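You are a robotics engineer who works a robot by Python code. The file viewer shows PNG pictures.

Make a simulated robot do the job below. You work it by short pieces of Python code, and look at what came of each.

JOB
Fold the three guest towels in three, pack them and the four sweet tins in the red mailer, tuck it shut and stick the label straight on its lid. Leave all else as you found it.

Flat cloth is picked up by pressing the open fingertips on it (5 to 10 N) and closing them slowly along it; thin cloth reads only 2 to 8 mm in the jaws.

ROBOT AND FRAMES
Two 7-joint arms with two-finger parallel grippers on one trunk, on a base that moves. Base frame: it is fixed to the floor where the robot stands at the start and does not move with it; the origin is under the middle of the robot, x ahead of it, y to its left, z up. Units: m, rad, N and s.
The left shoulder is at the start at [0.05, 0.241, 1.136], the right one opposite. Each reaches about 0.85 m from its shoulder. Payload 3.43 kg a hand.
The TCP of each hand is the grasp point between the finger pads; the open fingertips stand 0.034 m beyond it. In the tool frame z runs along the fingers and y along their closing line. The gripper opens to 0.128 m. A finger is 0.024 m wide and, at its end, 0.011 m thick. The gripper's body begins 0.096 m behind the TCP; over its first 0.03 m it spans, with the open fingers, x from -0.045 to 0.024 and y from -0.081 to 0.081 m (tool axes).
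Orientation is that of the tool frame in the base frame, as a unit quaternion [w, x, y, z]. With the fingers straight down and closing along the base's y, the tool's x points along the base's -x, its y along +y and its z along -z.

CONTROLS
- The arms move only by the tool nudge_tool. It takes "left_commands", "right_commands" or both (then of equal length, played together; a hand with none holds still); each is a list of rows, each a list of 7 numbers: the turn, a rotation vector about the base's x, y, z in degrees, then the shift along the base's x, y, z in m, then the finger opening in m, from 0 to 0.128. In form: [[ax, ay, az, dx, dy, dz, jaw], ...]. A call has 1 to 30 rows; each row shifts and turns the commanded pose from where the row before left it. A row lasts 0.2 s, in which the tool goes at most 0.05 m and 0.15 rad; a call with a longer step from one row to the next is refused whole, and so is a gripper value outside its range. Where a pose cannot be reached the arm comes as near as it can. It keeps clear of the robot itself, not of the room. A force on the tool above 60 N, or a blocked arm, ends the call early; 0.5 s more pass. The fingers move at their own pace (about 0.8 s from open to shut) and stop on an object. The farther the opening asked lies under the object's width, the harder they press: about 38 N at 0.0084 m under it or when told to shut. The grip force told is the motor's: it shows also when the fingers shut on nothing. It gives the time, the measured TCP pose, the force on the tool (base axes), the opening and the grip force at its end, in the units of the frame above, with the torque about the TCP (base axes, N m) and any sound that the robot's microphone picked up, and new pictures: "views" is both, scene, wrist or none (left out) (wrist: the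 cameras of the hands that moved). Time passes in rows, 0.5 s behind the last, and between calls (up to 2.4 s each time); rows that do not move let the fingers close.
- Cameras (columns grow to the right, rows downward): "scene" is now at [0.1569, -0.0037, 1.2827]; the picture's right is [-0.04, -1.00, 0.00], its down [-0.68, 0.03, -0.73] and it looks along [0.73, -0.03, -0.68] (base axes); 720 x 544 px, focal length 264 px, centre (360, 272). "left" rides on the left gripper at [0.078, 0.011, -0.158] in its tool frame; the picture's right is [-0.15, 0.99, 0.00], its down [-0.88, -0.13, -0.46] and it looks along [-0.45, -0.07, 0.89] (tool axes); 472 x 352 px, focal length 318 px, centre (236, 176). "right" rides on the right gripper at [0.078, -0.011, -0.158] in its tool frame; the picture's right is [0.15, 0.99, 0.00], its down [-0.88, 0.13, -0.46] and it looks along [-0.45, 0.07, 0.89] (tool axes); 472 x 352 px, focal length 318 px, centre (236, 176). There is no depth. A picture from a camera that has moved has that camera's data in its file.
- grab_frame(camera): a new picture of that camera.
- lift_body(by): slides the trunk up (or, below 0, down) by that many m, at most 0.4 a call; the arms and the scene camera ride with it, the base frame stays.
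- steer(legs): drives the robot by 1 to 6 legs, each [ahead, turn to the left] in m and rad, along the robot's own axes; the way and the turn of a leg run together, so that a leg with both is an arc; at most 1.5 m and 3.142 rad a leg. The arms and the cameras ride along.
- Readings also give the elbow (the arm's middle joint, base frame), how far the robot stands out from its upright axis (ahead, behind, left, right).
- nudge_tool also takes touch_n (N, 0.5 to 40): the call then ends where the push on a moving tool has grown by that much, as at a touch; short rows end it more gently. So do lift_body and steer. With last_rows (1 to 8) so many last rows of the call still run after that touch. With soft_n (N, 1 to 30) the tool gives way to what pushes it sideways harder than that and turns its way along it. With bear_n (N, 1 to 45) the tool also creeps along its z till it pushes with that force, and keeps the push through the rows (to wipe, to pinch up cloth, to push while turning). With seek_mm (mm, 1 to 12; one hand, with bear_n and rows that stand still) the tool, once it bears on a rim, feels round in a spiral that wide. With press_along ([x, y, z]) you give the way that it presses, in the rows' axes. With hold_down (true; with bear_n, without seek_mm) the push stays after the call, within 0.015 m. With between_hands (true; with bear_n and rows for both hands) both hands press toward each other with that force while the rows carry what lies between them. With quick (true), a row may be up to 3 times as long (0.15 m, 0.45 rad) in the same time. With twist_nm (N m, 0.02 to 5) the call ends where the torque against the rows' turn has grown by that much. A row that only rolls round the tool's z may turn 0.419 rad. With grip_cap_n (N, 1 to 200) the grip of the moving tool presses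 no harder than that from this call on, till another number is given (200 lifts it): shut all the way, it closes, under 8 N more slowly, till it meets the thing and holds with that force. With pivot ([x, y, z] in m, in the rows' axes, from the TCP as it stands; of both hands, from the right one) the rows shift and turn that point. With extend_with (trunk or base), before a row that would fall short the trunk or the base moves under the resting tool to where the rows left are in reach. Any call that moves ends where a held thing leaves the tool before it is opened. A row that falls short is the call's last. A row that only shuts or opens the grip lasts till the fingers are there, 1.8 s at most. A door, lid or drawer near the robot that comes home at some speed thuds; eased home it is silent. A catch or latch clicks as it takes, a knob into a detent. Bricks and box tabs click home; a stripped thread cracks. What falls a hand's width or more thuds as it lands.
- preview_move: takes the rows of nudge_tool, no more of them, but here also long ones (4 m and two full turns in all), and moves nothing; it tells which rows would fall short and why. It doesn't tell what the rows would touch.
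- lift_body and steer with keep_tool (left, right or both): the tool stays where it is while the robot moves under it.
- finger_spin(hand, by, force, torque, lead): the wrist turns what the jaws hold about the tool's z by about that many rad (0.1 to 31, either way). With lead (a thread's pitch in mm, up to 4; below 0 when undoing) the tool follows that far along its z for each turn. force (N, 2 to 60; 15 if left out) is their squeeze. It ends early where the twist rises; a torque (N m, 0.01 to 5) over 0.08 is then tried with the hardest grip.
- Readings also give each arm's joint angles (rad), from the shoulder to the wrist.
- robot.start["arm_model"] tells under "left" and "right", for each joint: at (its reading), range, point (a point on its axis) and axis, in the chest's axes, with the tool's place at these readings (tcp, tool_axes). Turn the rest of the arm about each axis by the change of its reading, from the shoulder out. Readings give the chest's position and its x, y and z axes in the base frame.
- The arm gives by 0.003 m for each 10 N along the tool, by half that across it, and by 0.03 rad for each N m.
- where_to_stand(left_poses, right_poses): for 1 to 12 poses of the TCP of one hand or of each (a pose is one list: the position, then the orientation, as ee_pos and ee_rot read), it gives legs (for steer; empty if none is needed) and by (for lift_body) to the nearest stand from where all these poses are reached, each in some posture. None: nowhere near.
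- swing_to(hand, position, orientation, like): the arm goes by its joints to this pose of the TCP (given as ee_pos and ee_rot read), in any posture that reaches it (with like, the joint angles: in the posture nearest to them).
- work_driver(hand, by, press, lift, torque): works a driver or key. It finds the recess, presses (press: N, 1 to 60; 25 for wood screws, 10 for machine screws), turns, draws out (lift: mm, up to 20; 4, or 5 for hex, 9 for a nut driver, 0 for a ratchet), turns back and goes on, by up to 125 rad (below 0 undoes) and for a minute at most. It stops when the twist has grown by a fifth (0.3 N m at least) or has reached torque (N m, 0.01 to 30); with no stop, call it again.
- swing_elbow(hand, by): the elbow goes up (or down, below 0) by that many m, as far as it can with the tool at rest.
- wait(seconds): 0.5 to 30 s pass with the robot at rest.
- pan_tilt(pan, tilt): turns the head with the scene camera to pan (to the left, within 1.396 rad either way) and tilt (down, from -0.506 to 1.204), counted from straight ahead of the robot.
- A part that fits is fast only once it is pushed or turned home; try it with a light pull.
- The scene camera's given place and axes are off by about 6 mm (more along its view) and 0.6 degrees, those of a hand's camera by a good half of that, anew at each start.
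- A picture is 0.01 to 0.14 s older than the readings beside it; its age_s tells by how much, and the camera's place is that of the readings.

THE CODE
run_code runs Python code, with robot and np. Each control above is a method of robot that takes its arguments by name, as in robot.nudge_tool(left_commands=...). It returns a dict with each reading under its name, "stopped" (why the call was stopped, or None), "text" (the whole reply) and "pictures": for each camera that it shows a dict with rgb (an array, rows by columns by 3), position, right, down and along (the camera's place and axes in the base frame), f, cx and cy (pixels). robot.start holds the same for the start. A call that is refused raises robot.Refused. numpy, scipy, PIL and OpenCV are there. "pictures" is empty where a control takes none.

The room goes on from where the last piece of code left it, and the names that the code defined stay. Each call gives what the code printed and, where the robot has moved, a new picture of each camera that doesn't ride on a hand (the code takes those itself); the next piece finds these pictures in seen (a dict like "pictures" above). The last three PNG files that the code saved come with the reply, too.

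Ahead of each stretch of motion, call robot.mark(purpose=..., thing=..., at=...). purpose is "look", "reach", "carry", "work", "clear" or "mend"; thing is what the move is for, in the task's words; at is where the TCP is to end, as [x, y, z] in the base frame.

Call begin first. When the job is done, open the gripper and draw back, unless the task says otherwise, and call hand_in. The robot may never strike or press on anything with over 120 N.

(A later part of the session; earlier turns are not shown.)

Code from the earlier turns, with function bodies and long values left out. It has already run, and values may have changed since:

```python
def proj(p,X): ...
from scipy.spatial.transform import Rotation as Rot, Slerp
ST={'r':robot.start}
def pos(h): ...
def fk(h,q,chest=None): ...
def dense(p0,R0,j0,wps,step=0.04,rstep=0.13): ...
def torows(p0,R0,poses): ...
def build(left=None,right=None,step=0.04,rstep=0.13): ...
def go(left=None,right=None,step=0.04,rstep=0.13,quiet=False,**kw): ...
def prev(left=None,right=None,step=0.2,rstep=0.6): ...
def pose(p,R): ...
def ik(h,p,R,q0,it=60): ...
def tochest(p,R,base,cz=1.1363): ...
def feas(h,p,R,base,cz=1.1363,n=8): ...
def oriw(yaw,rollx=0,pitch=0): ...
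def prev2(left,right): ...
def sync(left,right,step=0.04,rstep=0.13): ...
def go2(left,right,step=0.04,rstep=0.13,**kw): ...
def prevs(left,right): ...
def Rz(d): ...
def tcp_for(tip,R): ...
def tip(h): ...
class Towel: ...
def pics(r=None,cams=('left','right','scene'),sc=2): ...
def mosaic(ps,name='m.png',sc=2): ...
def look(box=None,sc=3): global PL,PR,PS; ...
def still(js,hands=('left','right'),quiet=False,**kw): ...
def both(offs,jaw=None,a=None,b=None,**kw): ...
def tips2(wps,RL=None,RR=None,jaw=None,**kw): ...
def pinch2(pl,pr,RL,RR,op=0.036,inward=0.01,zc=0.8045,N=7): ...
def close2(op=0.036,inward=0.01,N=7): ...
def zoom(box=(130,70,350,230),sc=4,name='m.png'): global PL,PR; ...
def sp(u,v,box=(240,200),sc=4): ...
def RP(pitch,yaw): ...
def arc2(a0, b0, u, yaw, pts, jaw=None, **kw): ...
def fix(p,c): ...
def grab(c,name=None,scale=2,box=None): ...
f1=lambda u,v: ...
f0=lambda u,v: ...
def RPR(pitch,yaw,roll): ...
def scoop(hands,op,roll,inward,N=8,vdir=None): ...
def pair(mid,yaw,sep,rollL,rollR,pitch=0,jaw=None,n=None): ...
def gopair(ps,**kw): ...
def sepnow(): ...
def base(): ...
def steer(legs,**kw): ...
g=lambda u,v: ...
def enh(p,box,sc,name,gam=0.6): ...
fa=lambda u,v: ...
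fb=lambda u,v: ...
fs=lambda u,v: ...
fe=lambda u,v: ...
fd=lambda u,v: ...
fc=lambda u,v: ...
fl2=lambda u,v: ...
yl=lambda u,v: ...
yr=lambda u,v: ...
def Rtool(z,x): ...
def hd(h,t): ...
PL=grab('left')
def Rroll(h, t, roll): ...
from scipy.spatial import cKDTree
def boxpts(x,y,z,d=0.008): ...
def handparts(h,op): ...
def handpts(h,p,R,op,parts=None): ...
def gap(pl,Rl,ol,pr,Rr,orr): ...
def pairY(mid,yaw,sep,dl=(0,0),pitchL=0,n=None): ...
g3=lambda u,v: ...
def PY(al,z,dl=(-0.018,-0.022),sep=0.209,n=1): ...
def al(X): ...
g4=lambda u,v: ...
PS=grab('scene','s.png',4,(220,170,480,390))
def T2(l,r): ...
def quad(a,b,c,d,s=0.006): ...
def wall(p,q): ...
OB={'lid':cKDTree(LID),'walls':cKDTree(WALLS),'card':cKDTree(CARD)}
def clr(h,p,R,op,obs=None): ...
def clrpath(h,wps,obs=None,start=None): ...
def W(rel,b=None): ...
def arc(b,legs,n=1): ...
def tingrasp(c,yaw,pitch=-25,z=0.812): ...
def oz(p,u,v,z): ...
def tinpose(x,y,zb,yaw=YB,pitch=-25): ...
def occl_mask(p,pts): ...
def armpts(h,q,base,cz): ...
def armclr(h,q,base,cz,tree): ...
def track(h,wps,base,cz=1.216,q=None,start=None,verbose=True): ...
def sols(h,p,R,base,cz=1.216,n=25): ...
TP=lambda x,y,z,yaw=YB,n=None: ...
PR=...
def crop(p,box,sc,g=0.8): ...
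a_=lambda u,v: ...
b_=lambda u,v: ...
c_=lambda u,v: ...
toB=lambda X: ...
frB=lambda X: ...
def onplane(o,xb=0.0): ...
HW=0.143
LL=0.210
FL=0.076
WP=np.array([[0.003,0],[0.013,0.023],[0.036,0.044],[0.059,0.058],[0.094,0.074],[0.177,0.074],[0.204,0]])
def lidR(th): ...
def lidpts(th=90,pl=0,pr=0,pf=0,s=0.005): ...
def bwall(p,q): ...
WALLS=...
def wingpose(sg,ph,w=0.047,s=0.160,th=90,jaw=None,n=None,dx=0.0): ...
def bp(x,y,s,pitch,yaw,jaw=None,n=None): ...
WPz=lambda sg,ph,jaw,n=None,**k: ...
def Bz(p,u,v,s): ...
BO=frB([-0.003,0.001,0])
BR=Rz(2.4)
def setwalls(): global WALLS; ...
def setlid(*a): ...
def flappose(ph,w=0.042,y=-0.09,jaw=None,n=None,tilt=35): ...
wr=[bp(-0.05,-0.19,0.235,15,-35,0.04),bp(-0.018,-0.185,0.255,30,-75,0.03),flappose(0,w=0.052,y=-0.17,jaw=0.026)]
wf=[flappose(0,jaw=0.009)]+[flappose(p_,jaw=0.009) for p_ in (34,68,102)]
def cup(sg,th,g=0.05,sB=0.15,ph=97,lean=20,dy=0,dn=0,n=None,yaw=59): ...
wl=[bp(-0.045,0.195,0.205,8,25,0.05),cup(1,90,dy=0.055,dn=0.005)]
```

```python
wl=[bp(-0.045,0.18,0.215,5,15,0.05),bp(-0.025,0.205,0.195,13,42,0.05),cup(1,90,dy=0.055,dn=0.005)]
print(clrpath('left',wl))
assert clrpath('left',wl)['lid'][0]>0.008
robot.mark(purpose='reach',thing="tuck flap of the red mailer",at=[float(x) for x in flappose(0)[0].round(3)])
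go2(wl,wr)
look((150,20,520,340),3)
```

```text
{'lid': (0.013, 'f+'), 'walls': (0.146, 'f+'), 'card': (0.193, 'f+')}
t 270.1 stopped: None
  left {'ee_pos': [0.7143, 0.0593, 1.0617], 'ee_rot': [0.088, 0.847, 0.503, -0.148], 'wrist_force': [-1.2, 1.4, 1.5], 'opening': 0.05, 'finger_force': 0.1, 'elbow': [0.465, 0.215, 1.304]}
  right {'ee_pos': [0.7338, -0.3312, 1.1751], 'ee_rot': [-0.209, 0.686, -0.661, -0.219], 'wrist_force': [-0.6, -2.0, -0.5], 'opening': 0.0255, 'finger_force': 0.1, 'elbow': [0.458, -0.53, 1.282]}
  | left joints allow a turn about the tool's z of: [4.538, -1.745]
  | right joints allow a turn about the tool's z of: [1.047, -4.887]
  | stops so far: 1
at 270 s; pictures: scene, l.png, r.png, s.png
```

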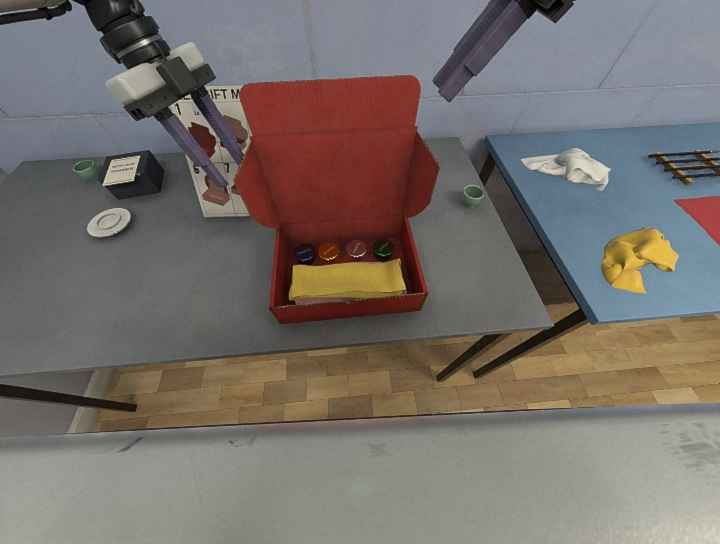

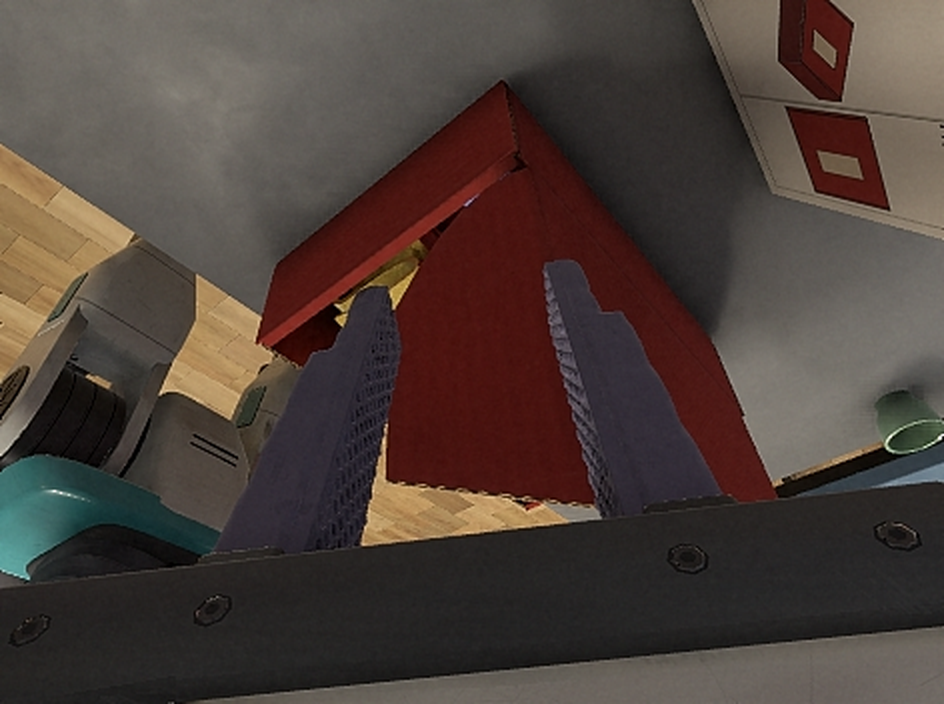

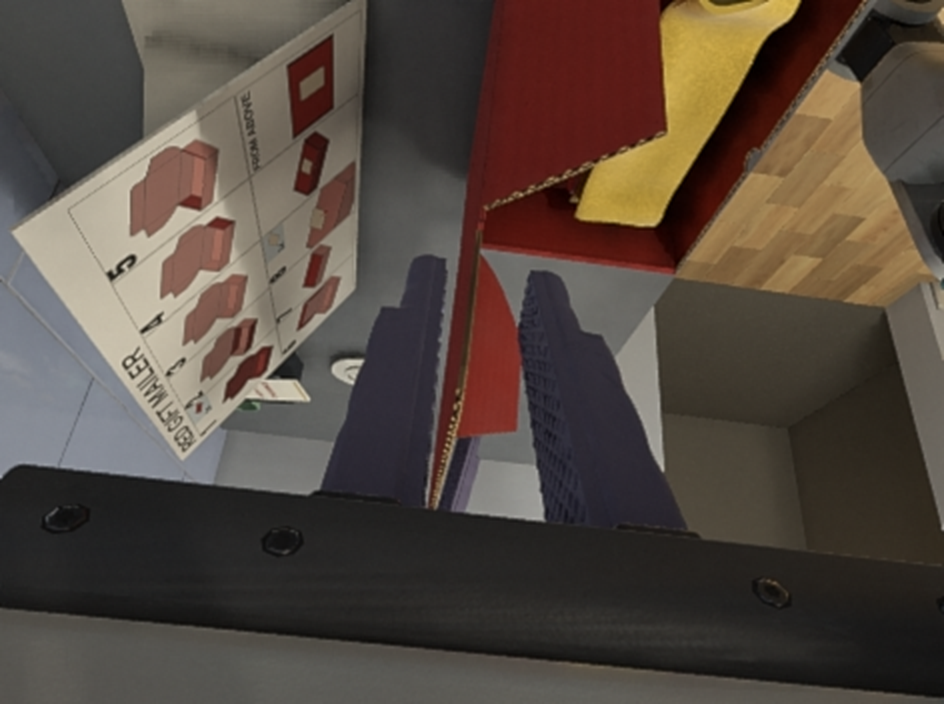

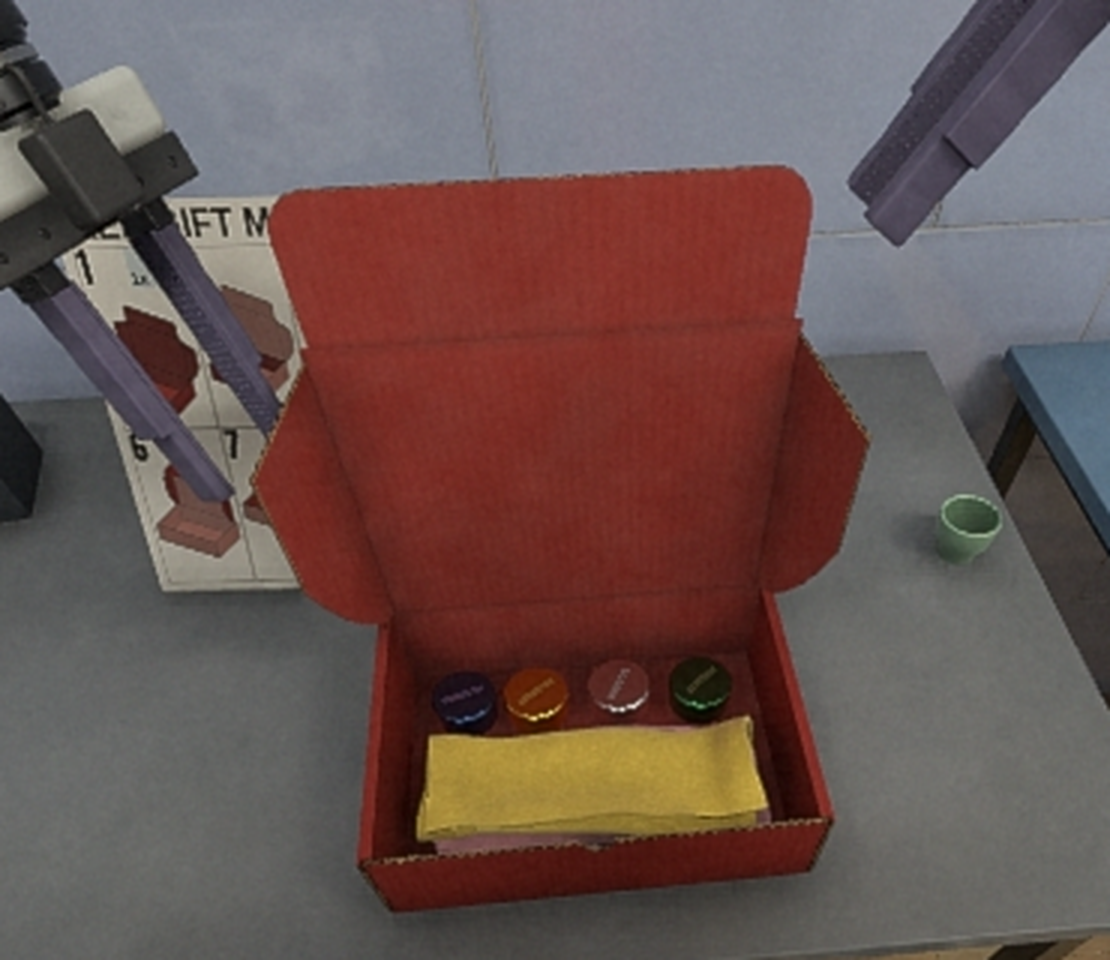

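```python
K5=(PL,PR,PS)
print([(2*proj(PR,frB(q))).round(0) for q in ([0,-0.139,0.21],[0,-0.115,0.286],[0,-0.139,0.265],[0,0.143,0])],'seen (484,215) (458,400)')
go(right=[flappose(0,w=0.046,y=-0.125,jaw=0.022,n=2),flappose(0,jaw=0.009,n=1)],quiet=True)
robot.mark(purpose='work',thing="tuck flap of the red mailer",at=[float(x) for x in flappose(106)[0].round(3)])
r=go(right=[flappose(p_,jaw=0.009,n=1) for p_ in np.linspace(0,106,15)[1:]])
look((150,20,520,340),3)
```

```text
[array([487., 230.]), array([465., 424.]), array([476., 348.]), array([465., 240.])] seen (484,215) (458,400)
t 274.6 stopped: None
  right {'ee_pos': [0.6603, -0.2531, 1.0816], 'ee_rot': [0.679, -0.578, 0.218, -0.397], 'wrist_force': [-0.7, 0.4, 1.2], 'opening': 0.0092, 'finger_force': 2.2, 'elbow': [0.244, -0.5729, 0.972]}
  | right joints allow a turn about the tool's z of: [6.283, -4.712]
  | stops so far: 1
at 275 s; pictures: scene, l.png, r.png, s.png
```

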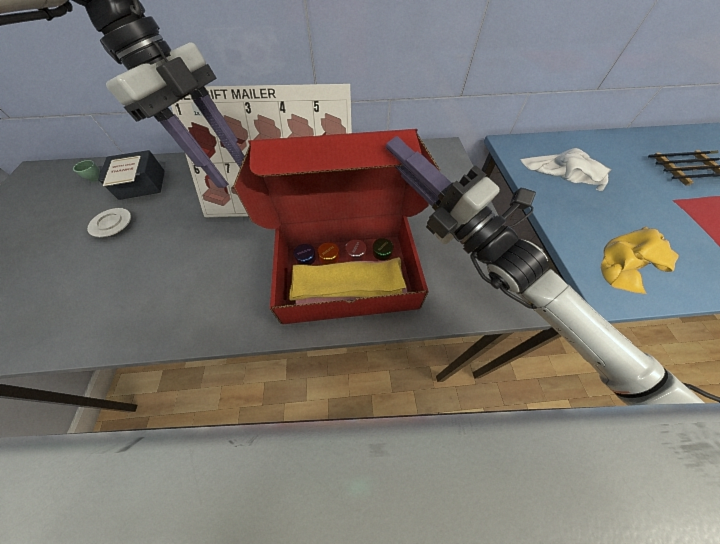

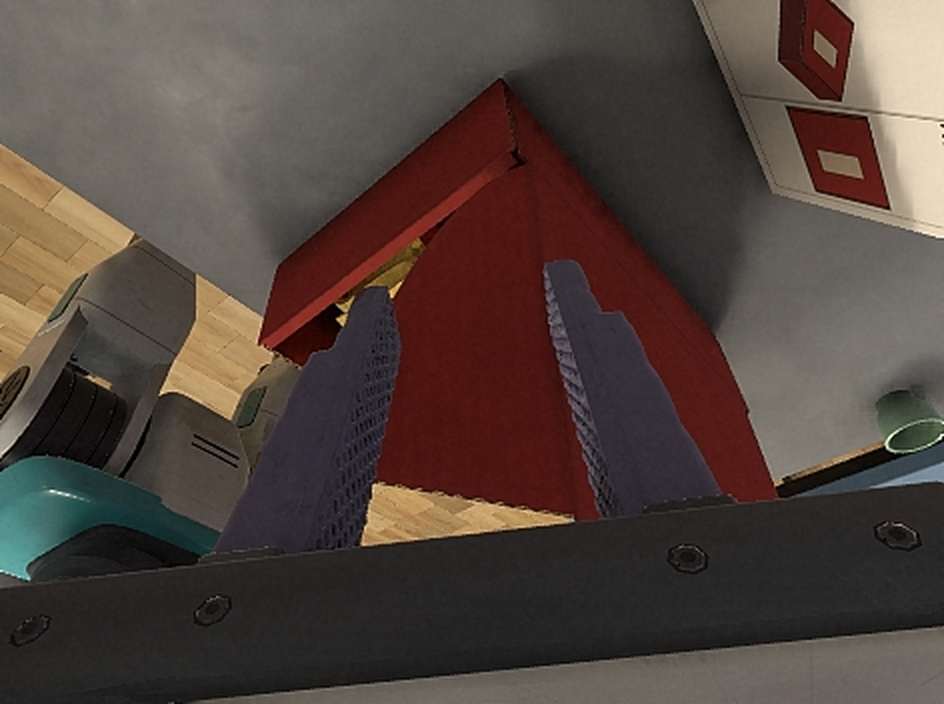

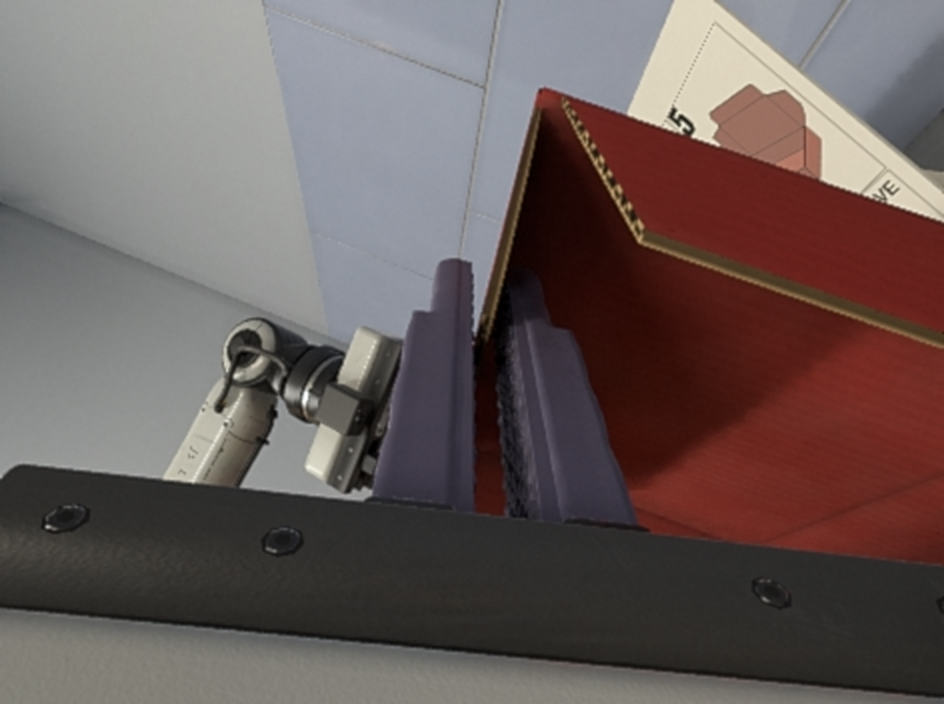

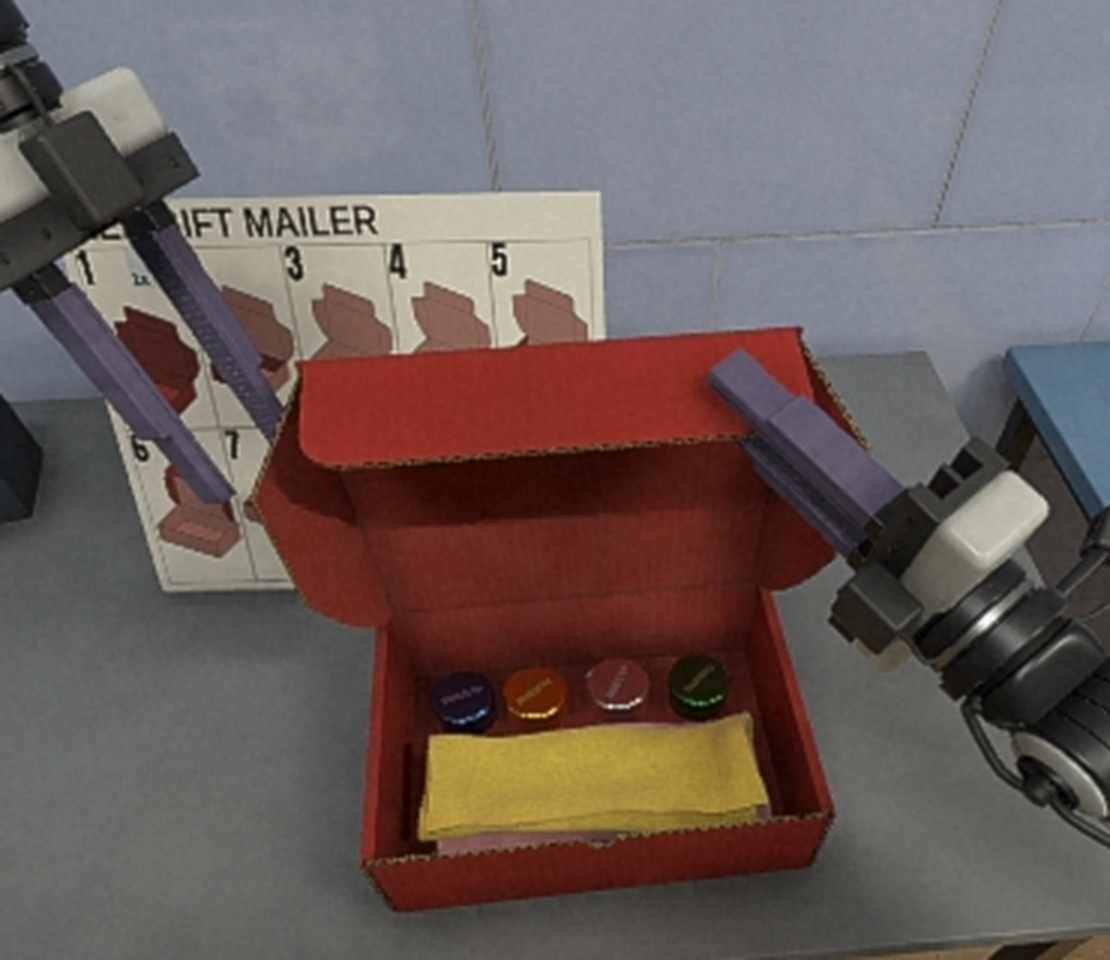

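```python
K6=(PL,PR,PS)
w_a=[flappose(88,jaw=0.012),flappose(68,y=-0.105,jaw=0.022),flappose(52,y=-0.14,jaw=0.03),flappose(40,y=-0.185,w=0.035,jaw=0.036)]
w_b=[bp(-0.02,-0.205,0.19,27,-60,0.05),cup(-1,90,dy=0.055,dn=0.005)]
T=setlid(90,67,66,40); T.pop('flap')
print(clrpath('right',w_a+w_b,T))
print(ST['r']['right_joint angles'])
prev(right=w_a+w_b+[cup(-1,th) for th in (90,60,24)],step=0.1,rstep=0.3)
print([oriw(w[1]) if False else (w[1]*w_b[0][1].inv()).magnitude().round(2) for w in w_a+w_b])
```

```text
{'lid': (0.026, 'f-'), 'wl': (0.227, 'f+'), 'wr': (0.024, 'f+')}
[0.171, 0.649, -0.511, 2.042, -2.883, -0.009, 1.813]
every row is in reach
Traceback (most recent call last):
  File "code146", line 8, in <module>
    print([oriw(w[1]) if False else (w[1]*w_b[0][1].inv()).magnitude().round(2) for w in w_a+w_b])
                                    ^^^^^^^^^^^^^^^^^^^^^^^^^^^^^^^^^^^^^^^^
AttributeError: 'float' object has no attribute 'round'
at 275 s; pictures: scene
```

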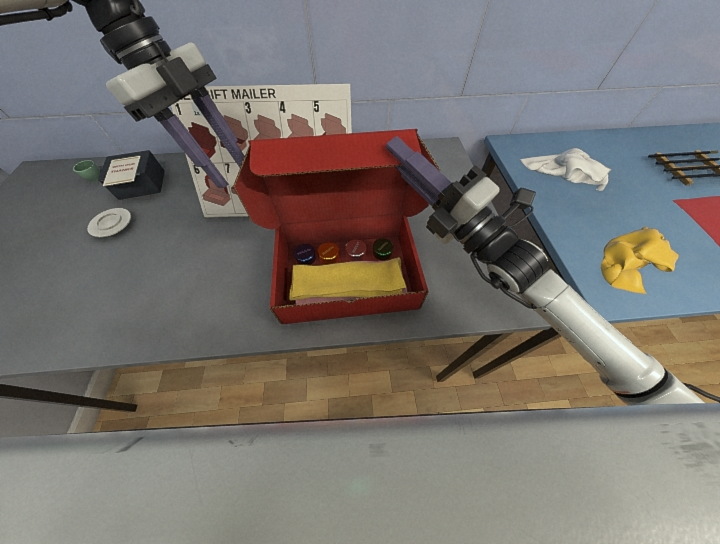

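```python
robot.mark(purpose='clear',thing="tuck flap of the red mailer",at=[float(x) for x in w_a[-1][0].round(3)])
r=go(right=w_a)
print(r['right_joint angles'], np.linalg.norm(pos('right')-w_a[-1][0]))
if r['stopped'] is None and np.linalg.norm(pos('right')-w_a[-1][0])<0.006:
    robot.mark(purpose='reach',thing="lid of the red mailer",at=[float(x) for x in cup(-1,90)[0].round(3)])
    r=go(right=w_b); print(r['right_joint angles'])
look((150,20,520,340),3)
```

```text
t 277.3 stopped: None
  right {'ee_pos': [0.6962, -0.3499, 1.1381], 'ee_rot': [-0.426, 0.721, -0.547, 0.02], 'wrist_force': [0.4, -1.4, -1.9], 'opening': 0.0364, 'finger_force': 0.1, 'elbow': [0.382, -0.597, 1.089]}
  | right joints allow a turn about the tool's z of: [1.047, -4.887]
  | stops so far: 1
[0.916, 0.731, -0.363, 1.799, -1.777, 1.468, 1.958] 0.005939582342401024
t 279.5 stopped: None
  right {'ee_pos': [0.7308, -0.3435, 1.0622], 'ee_rot': [-0.08, 0.867, -0.468, -0.149], 'wrist_force': [-0.3, -0.2, -0.6], 'opening': 0.0483, 'finger_force': 0.0, 'elbow': [0.487, -0.472, 1.222]}
  | right joints allow a turn about the tool's z of: [1.571, -4.363]
  | stops so far: 1
[1.559, 0.302, -1.155, 0.639, -1.574, 1.89, 1.361]
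at 279 s; pictures: scene, l.png, r.png, s.png
```

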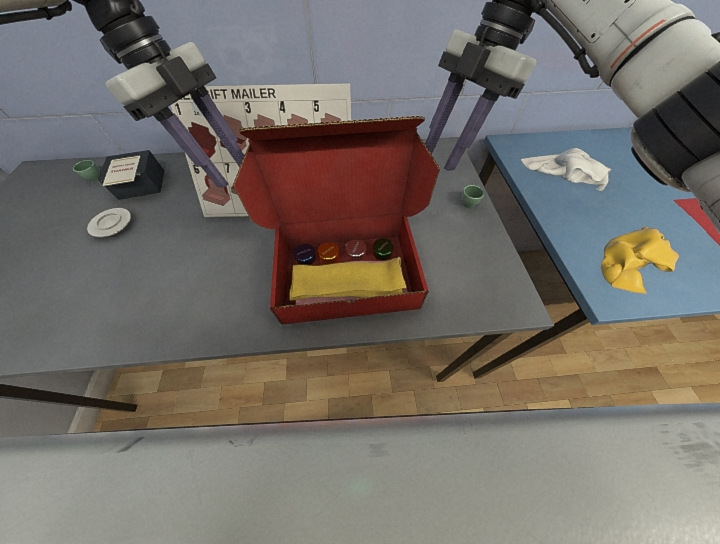

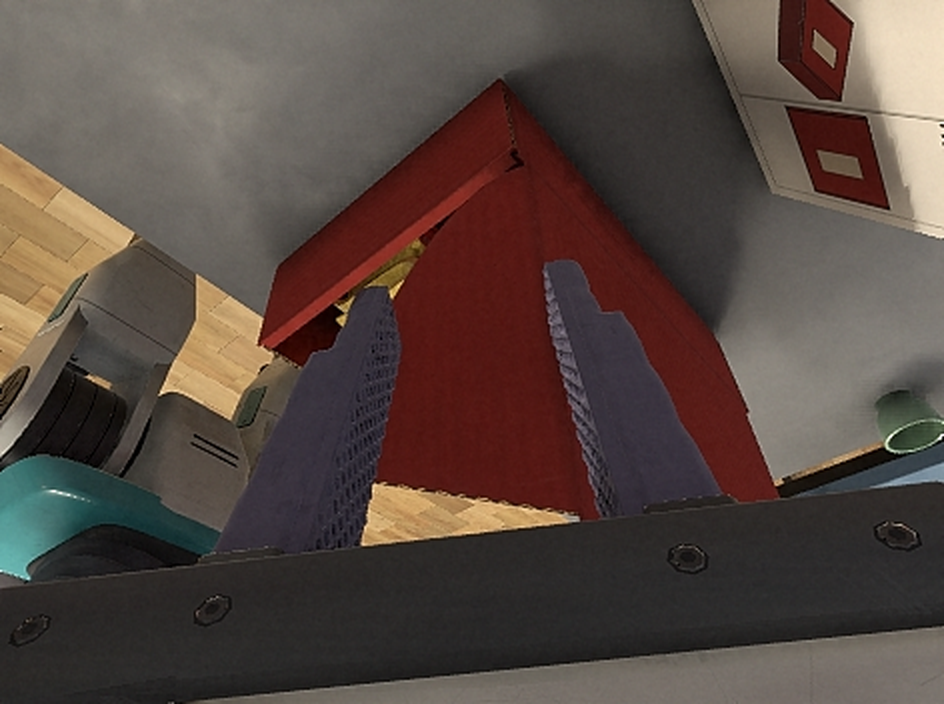

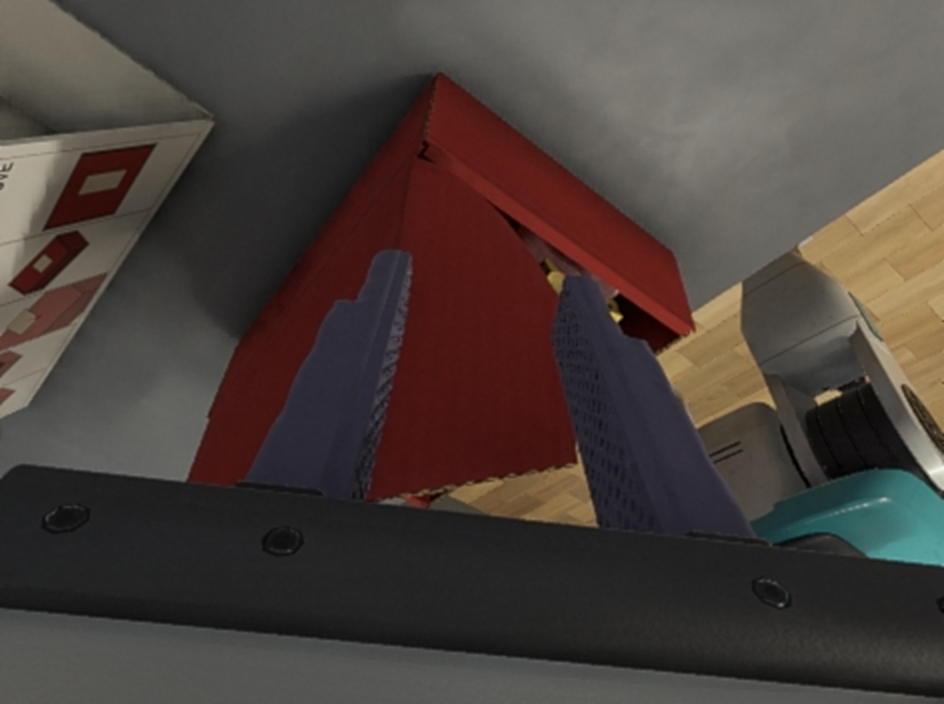

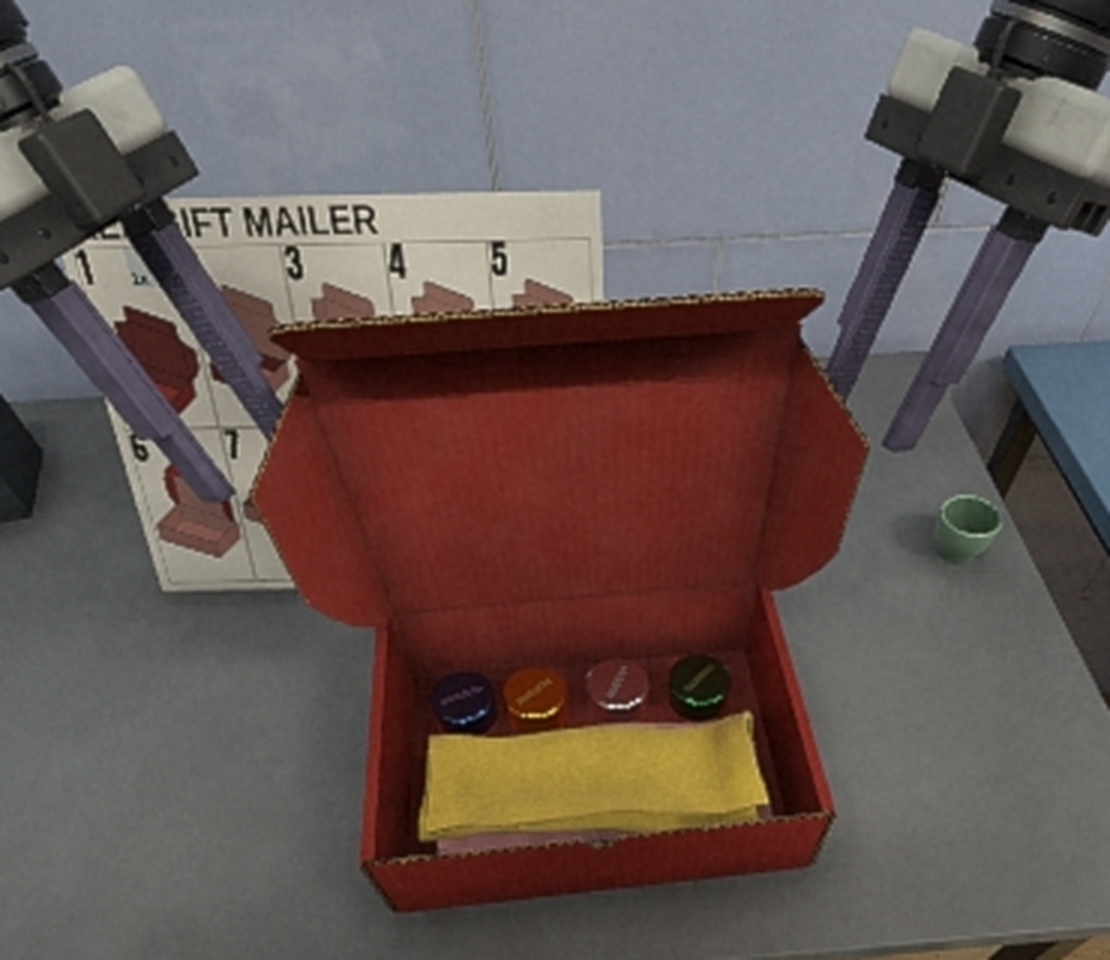

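```python
from scipy.optimize import least_squares
def mpt(name,th,pl,pr,pf):
    sg=1 if name[-1]=='L' else -1; k=name[:-1]; Lr=lidR(th); ph=np.radians(pl if sg>0 else pr); f=np.radians(pf)
    ew=np.array([-np.sin(ph),sg*np.cos(ph),0]); ef=np.array([-np.sin(f),0,np.cos(f)])
    D={'botB':(0.0015,sg*.1545,-.084),'botF':(-.2135,sg*.1545,-.084),'rimF':(-.2135,sg*.1545,.001),'rimB':(0.0015,sg*.1545,.001)}
    if k in D: return np.array(D[k])
    if k=='wing': return Lr.apply(np.array([0,sg*HW,0.177])+0.074*ew)
    if k=='bend': return Lr.apply(np.array([0,sg*HW,0.094])+0.074*ew)
    if k=='top': return Lr.apply([0,sg*HW,LL])
    if k=='flap': return Lr.apply(np.array([0,sg*0.118,LL])+FL*ef)
def fitbox(obs,x0,free=None,sbias=None):
    # x: dx,dy,dyaw (on the present box frame), th, pl, pr, pf, and the scene camera's offset
    x0=np.r_[x0,SB if sbias is None else sbias]; free=list(range(10)) if free is None else free
    def res(v):
        x=x0.copy(); x[free]=v; out=[]
        for p,name,u,v_ in obs:
            X=frB(Rz(x[2]).apply(mpt(name,*x[3:7]))+[x[0],x[1],0])
            if p['rgb'].shape[1]==720: X=X+x[7:10]
            out+=list(proj(p,X)-[u,v_])
        return np.r_[out,(x[7:10]-x0[7:10])*200,(x[3:7]-x0[3:7])*0.003]
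    s=least_squares(res,x0[free],x_scale=np.array([.001,.001,.3,1,1,1,1,.001,.001,.001])[free]); x=x0.copy(); x[free]=s.x
    print('fit',x.round(4),'\nres',s.fun[:2*len(obs)].round(1).reshape(-1,2).tolist()); return x
SB=np.array([0,0,0.003])
Lo=lambda n,u,v:(PL,n,u/2,v/2); Ro=lambda n,u,v:(PR,n,u/2,v/2); So=lambda n,u,v:(PS,n,150+u/3,20+v/3)
obs=[Lo('botBL',500,79),Lo('rimFL',259,344),Lo('botFL',277,268),Lo('wingL',372,483),Ro('botBR',439,72),Ro('rimFR',694,329),Ro('botFR',674,255),Ro('wingR',576,462),
 So('rimFL',361,862),So('rimFR',835,813),So('botFL',395,911),So('botFR',815,864),So('wingL',250,496),So('wingR',868,444),So('topL',297,362),So('topR',803,325),So('flapL',290,326),So('flapR',803,291)]
x=fitbox(obs,[0,0,0,88,67,66,48]); K7=(PL,PR,PS)
```

```text
fit [ 0.0011 -0.0002  1.2862 88.7038 68.8216 65.7373 48.7619  0.0004  0.0008  0.0006] 
res [[0.0, -3.5], [-1.2, -0.3], [0.1, -2.8], [-0.9, 0.0], [0.6, -2.6], [2.4, 0.9], [1.3, -2.3], [0.8, 1.0], [-0.1, 1.6], [0.8, -0.8], [-0.1, 1.8], [-0.9, 0.4], [1.0, 0.2], [0.6, -0.5], [-1.4, -0.9], [-1.0, -0.8], [2.7, -0.2], [-1.9, -0.2]]
at 279 s; pictures: none, as the robot has not moved
```

```python
def applyfit(x):
    global BO,BR,SB
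    BO=frB([x[0],x[1],0]); BR=BR*Rz(x[2]); SB=x[7:10].copy(); setwalls(); print(BO.round(4),BR.as_euler('zyx',degrees=True)[0].round(2))
x[2]=1.1; applyfit(x)
robot.mark(purpose='work',thing="lid of the red mailer",at=[float(v) for v in cup(1,24)[0].round(3)])
def cups(sg): return [cup(sg,89,dy=0.025,dn=0.004,n=1),cup(sg,89,dy=0.008,dn=0.003,n=1),cup(sg,88,dn=0.001,n=1)]+[cup(sg,th,n=1) for th in (83,77,70,63,56,50)]
r=go2(cups(1),cups(-1))
look((150,20,520,340),3)
```

```text
[ 0.7266 -0.1422  0.885 ] 3.5
t 281.6 stopped: None
  left {'ee_pos': [0.6123, -0.0017, 1.0294], 'ee_rot': [0.095, 0.841, 0.512, -0.148], 'wrist_force': [1.3, 0.6, 2.1], 'opening': 0.0503, 'finger_force': 1.5, 'elbow': [0.428, 0.261, 1.329]}
  right {'ee_pos': [0.6307, -0.2963, 1.0293], 'ee_rot': [-0.083, 0.872, -0.457, -0.154], 'wrist_force': [-1.0, -1.8, 1.1], 'opening': 0.0486, 'finger_force': 1.1, 'elbow': [0.452, -0.548, 1.175]}
  | left joints allow a turn about the tool's z of: [4.887, -1.396]
  | right joints allow a turn about the tool's z of: [1.222, -4.712]
  | stops so far: 1
at 282 s; pictures: scene, l.png, r.png, s.png
```

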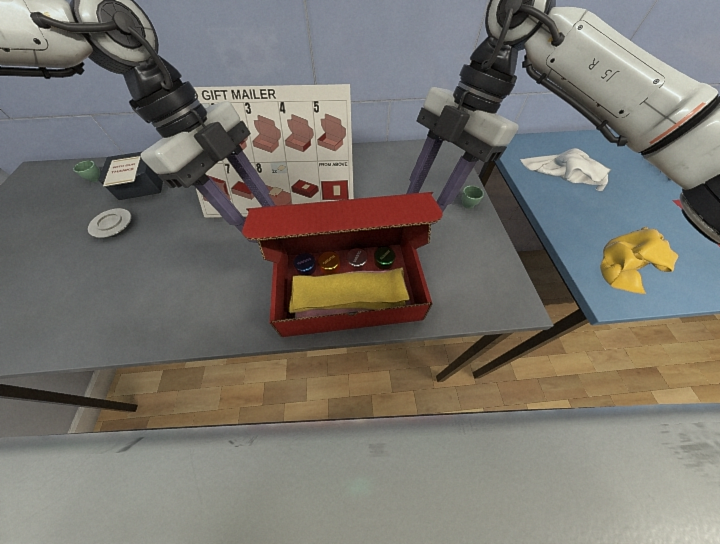

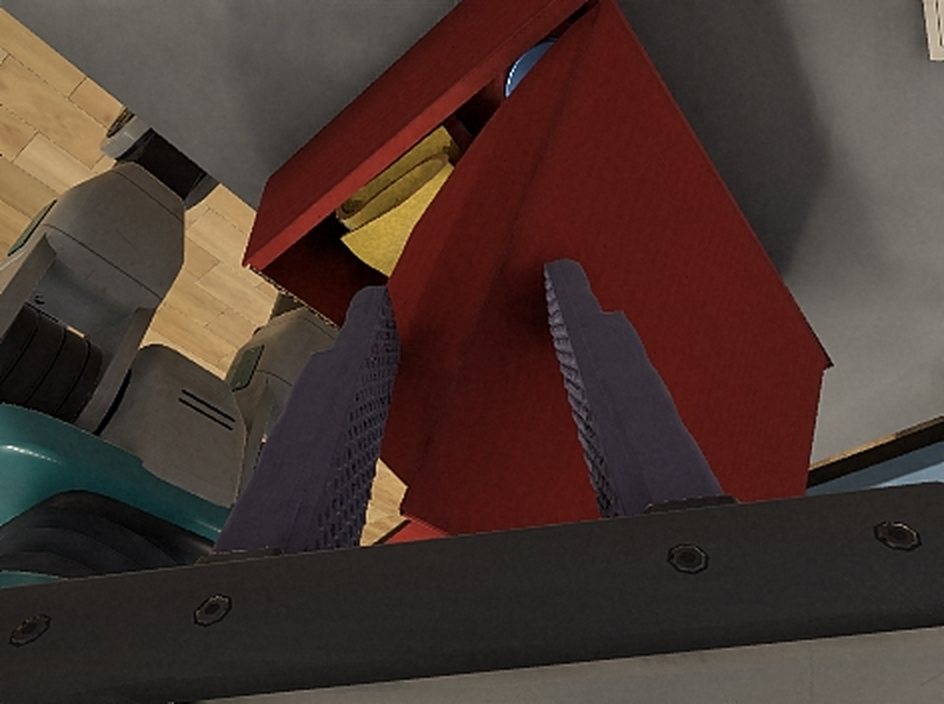

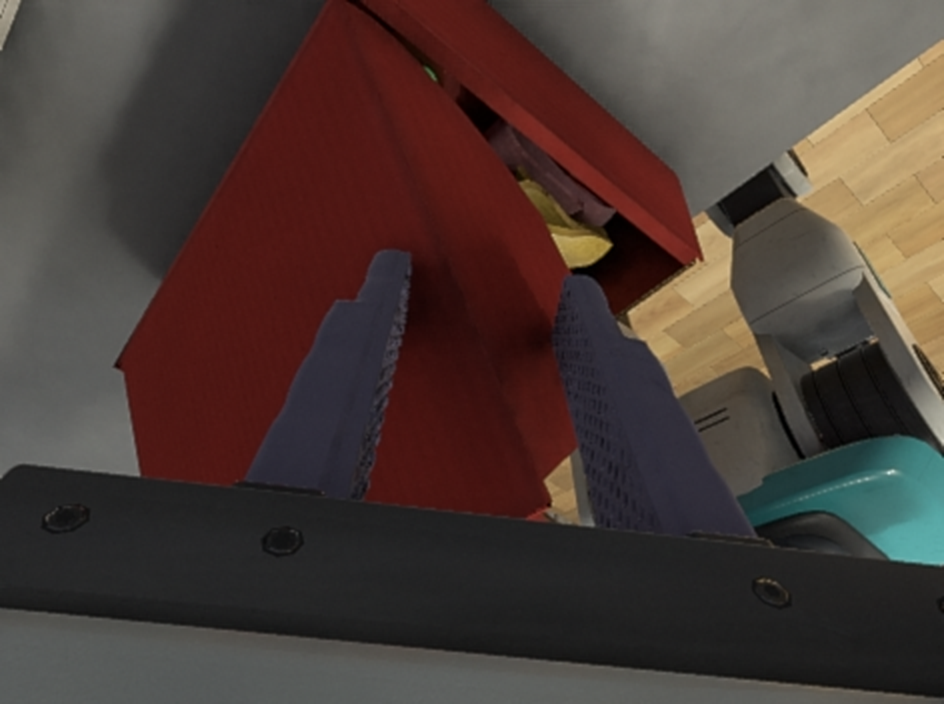

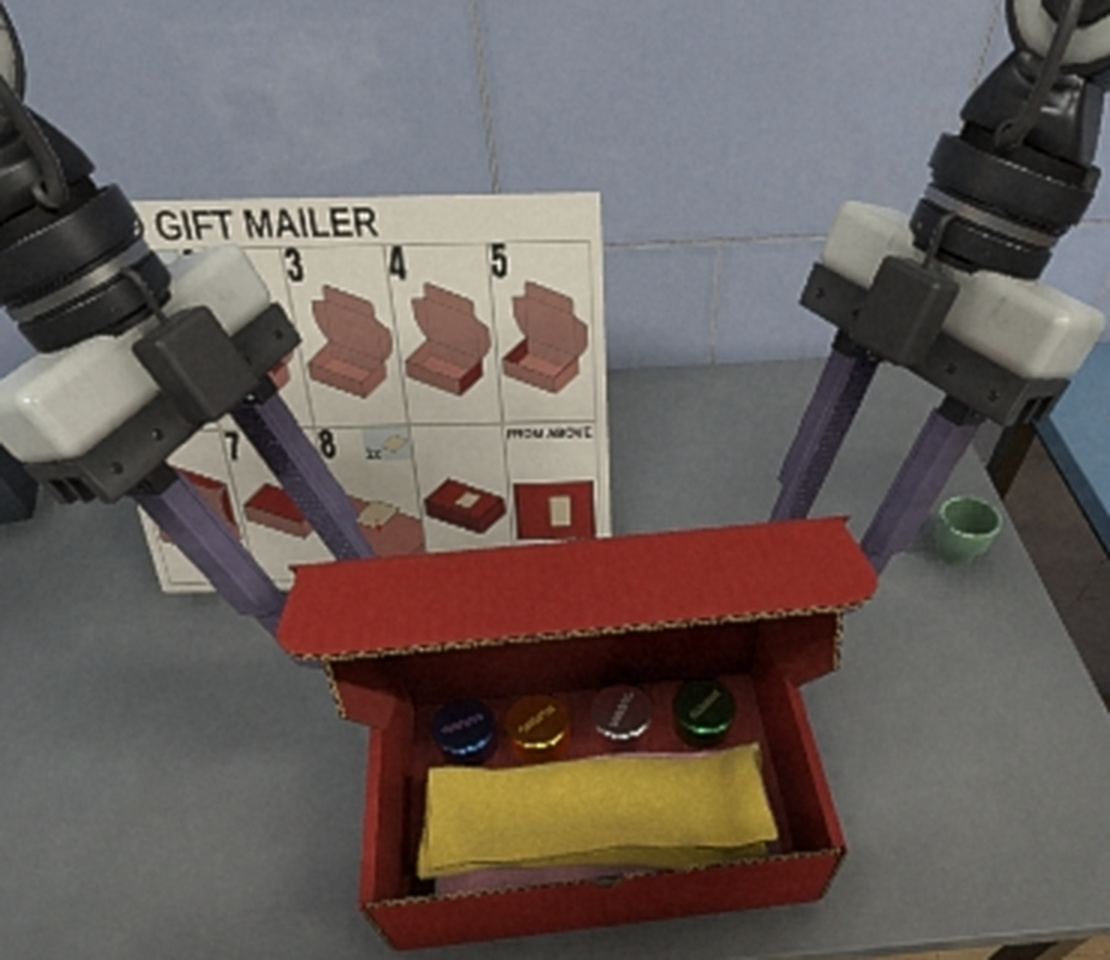

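```python
obs=[Lo('rimFL',244,263),Lo('botFL',267,182),Lo('rimBR',833,365),Ro('rimFR',703,259),Ro('botFR',679,177),Ro('rimBL',114,366),Lo('topL',400,511),Ro('topR',552,504),
 So('rimFL',361,905),So('rimFR',846,850),So('botFL',395,951),So('botFR',823,900),So('bendL',343,717),So('bendR',836,668),So('topL',292,567),So('topR',849,517),So('flapL',300,660),So('flapR',858,604)]
x=fitbox(obs,[-0.02,0,0,60,97,97,48]); K8=(PL,PR,PS)
print(toB(tip('left')).round(4),toB(tip('right')).round(4))
```

```text
fit [-0.0286 -0.0005  0.2595 59.5898 79.1613 70.687  48.3711  0.001   0.0021  0.0026] 
res [[-1.8, -0.6], [-0.1, -4.2], [0.9, 0.7], [2.7, 0.1], [1.1, -2.7], [0.3, 0.6], [-0.5, -2.0], [0.9, -0.5], [-1.3, 1.1], [0.8, -0.6], [-0.9, 1.0], [-0.6, -0.1], [-0.4, 4.5], [0.8, 1.7], [-2.0, -1.2], [0.3, -1.7], [5.2, -1.8], [-2.7, -0.9]]
[-0.1113  0.137   0.1125] [-0.1111 -0.1378  0.1124]
at 282 s; pictures: none, as the robot has not moved
```

```python
from PIL import ImageDraw
def outlines(th,pl,pr,pf):
    Lr=lidR(th); L=[]
    L.append(Lr.apply([(0,HW,0),(0,HW,LL),(0,-HW,LL),(0,-HW,0)]))
    f=np.radians(pf); e=np.array([-np.sin(f),0,np.cos(f)])
    L.append(Lr.apply([np.array((0,y,LL))+w*e for y,w in ((.139,0),(.139,.058),(.133,.071),(.12,FL),(-.12,FL),(-.133,.071),(-.139,.058),(-.139,0))]))
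    for sg,ph in ((1,pl),(-1,pr)):
        ph=np.radians(ph); ew=np.array([-np.sin(ph),sg*np.cos(ph),0]); L.append(Lr.apply([np.array([0,sg*HW,s])+w*ew for s,w in WP]))
    L.append(np.array([(0,.146,.001),(-.2105,.146,.001),(-.2105,-.146,.001),(0,-.146,.001)]))
    L.append(np.array([(0,.1545,.001),(-.2135,.1545,.001),(-.2135,-.1545,.001),(0,-.1545,.001)]))
    return L
def overlay(p,a,box,sc,name,g=0.6):
    im=crop(p,box,sc,g); d=ImageDraw.Draw(im); off=SB if p['rgb'].shape[1]==720 else 0
    for ln,c in zip(outlines(*a),['cyan','yellow','lime','lime','white','white']):
        d.line([tuple((proj(p,frB(X)+off)-box[:2])*sc) for X in ln],fill=c,width=1)
    im.save(name)
applyfit(x)
overlay(PS,(59.6,95,95,48.4),(230,180,460,345),6,'s.png')
overlay(PL,(59.6,95,95,48.4),(100,0,430,280),4,'l.png')
overlay(PR,(59.6,95,95,48.4),(40,0,370,280),4,'r.png')
```

```text
[ 0.698  -0.1445  0.885 ] 3.76
at 282 s; pictures: s.png, l.png, r.png
```

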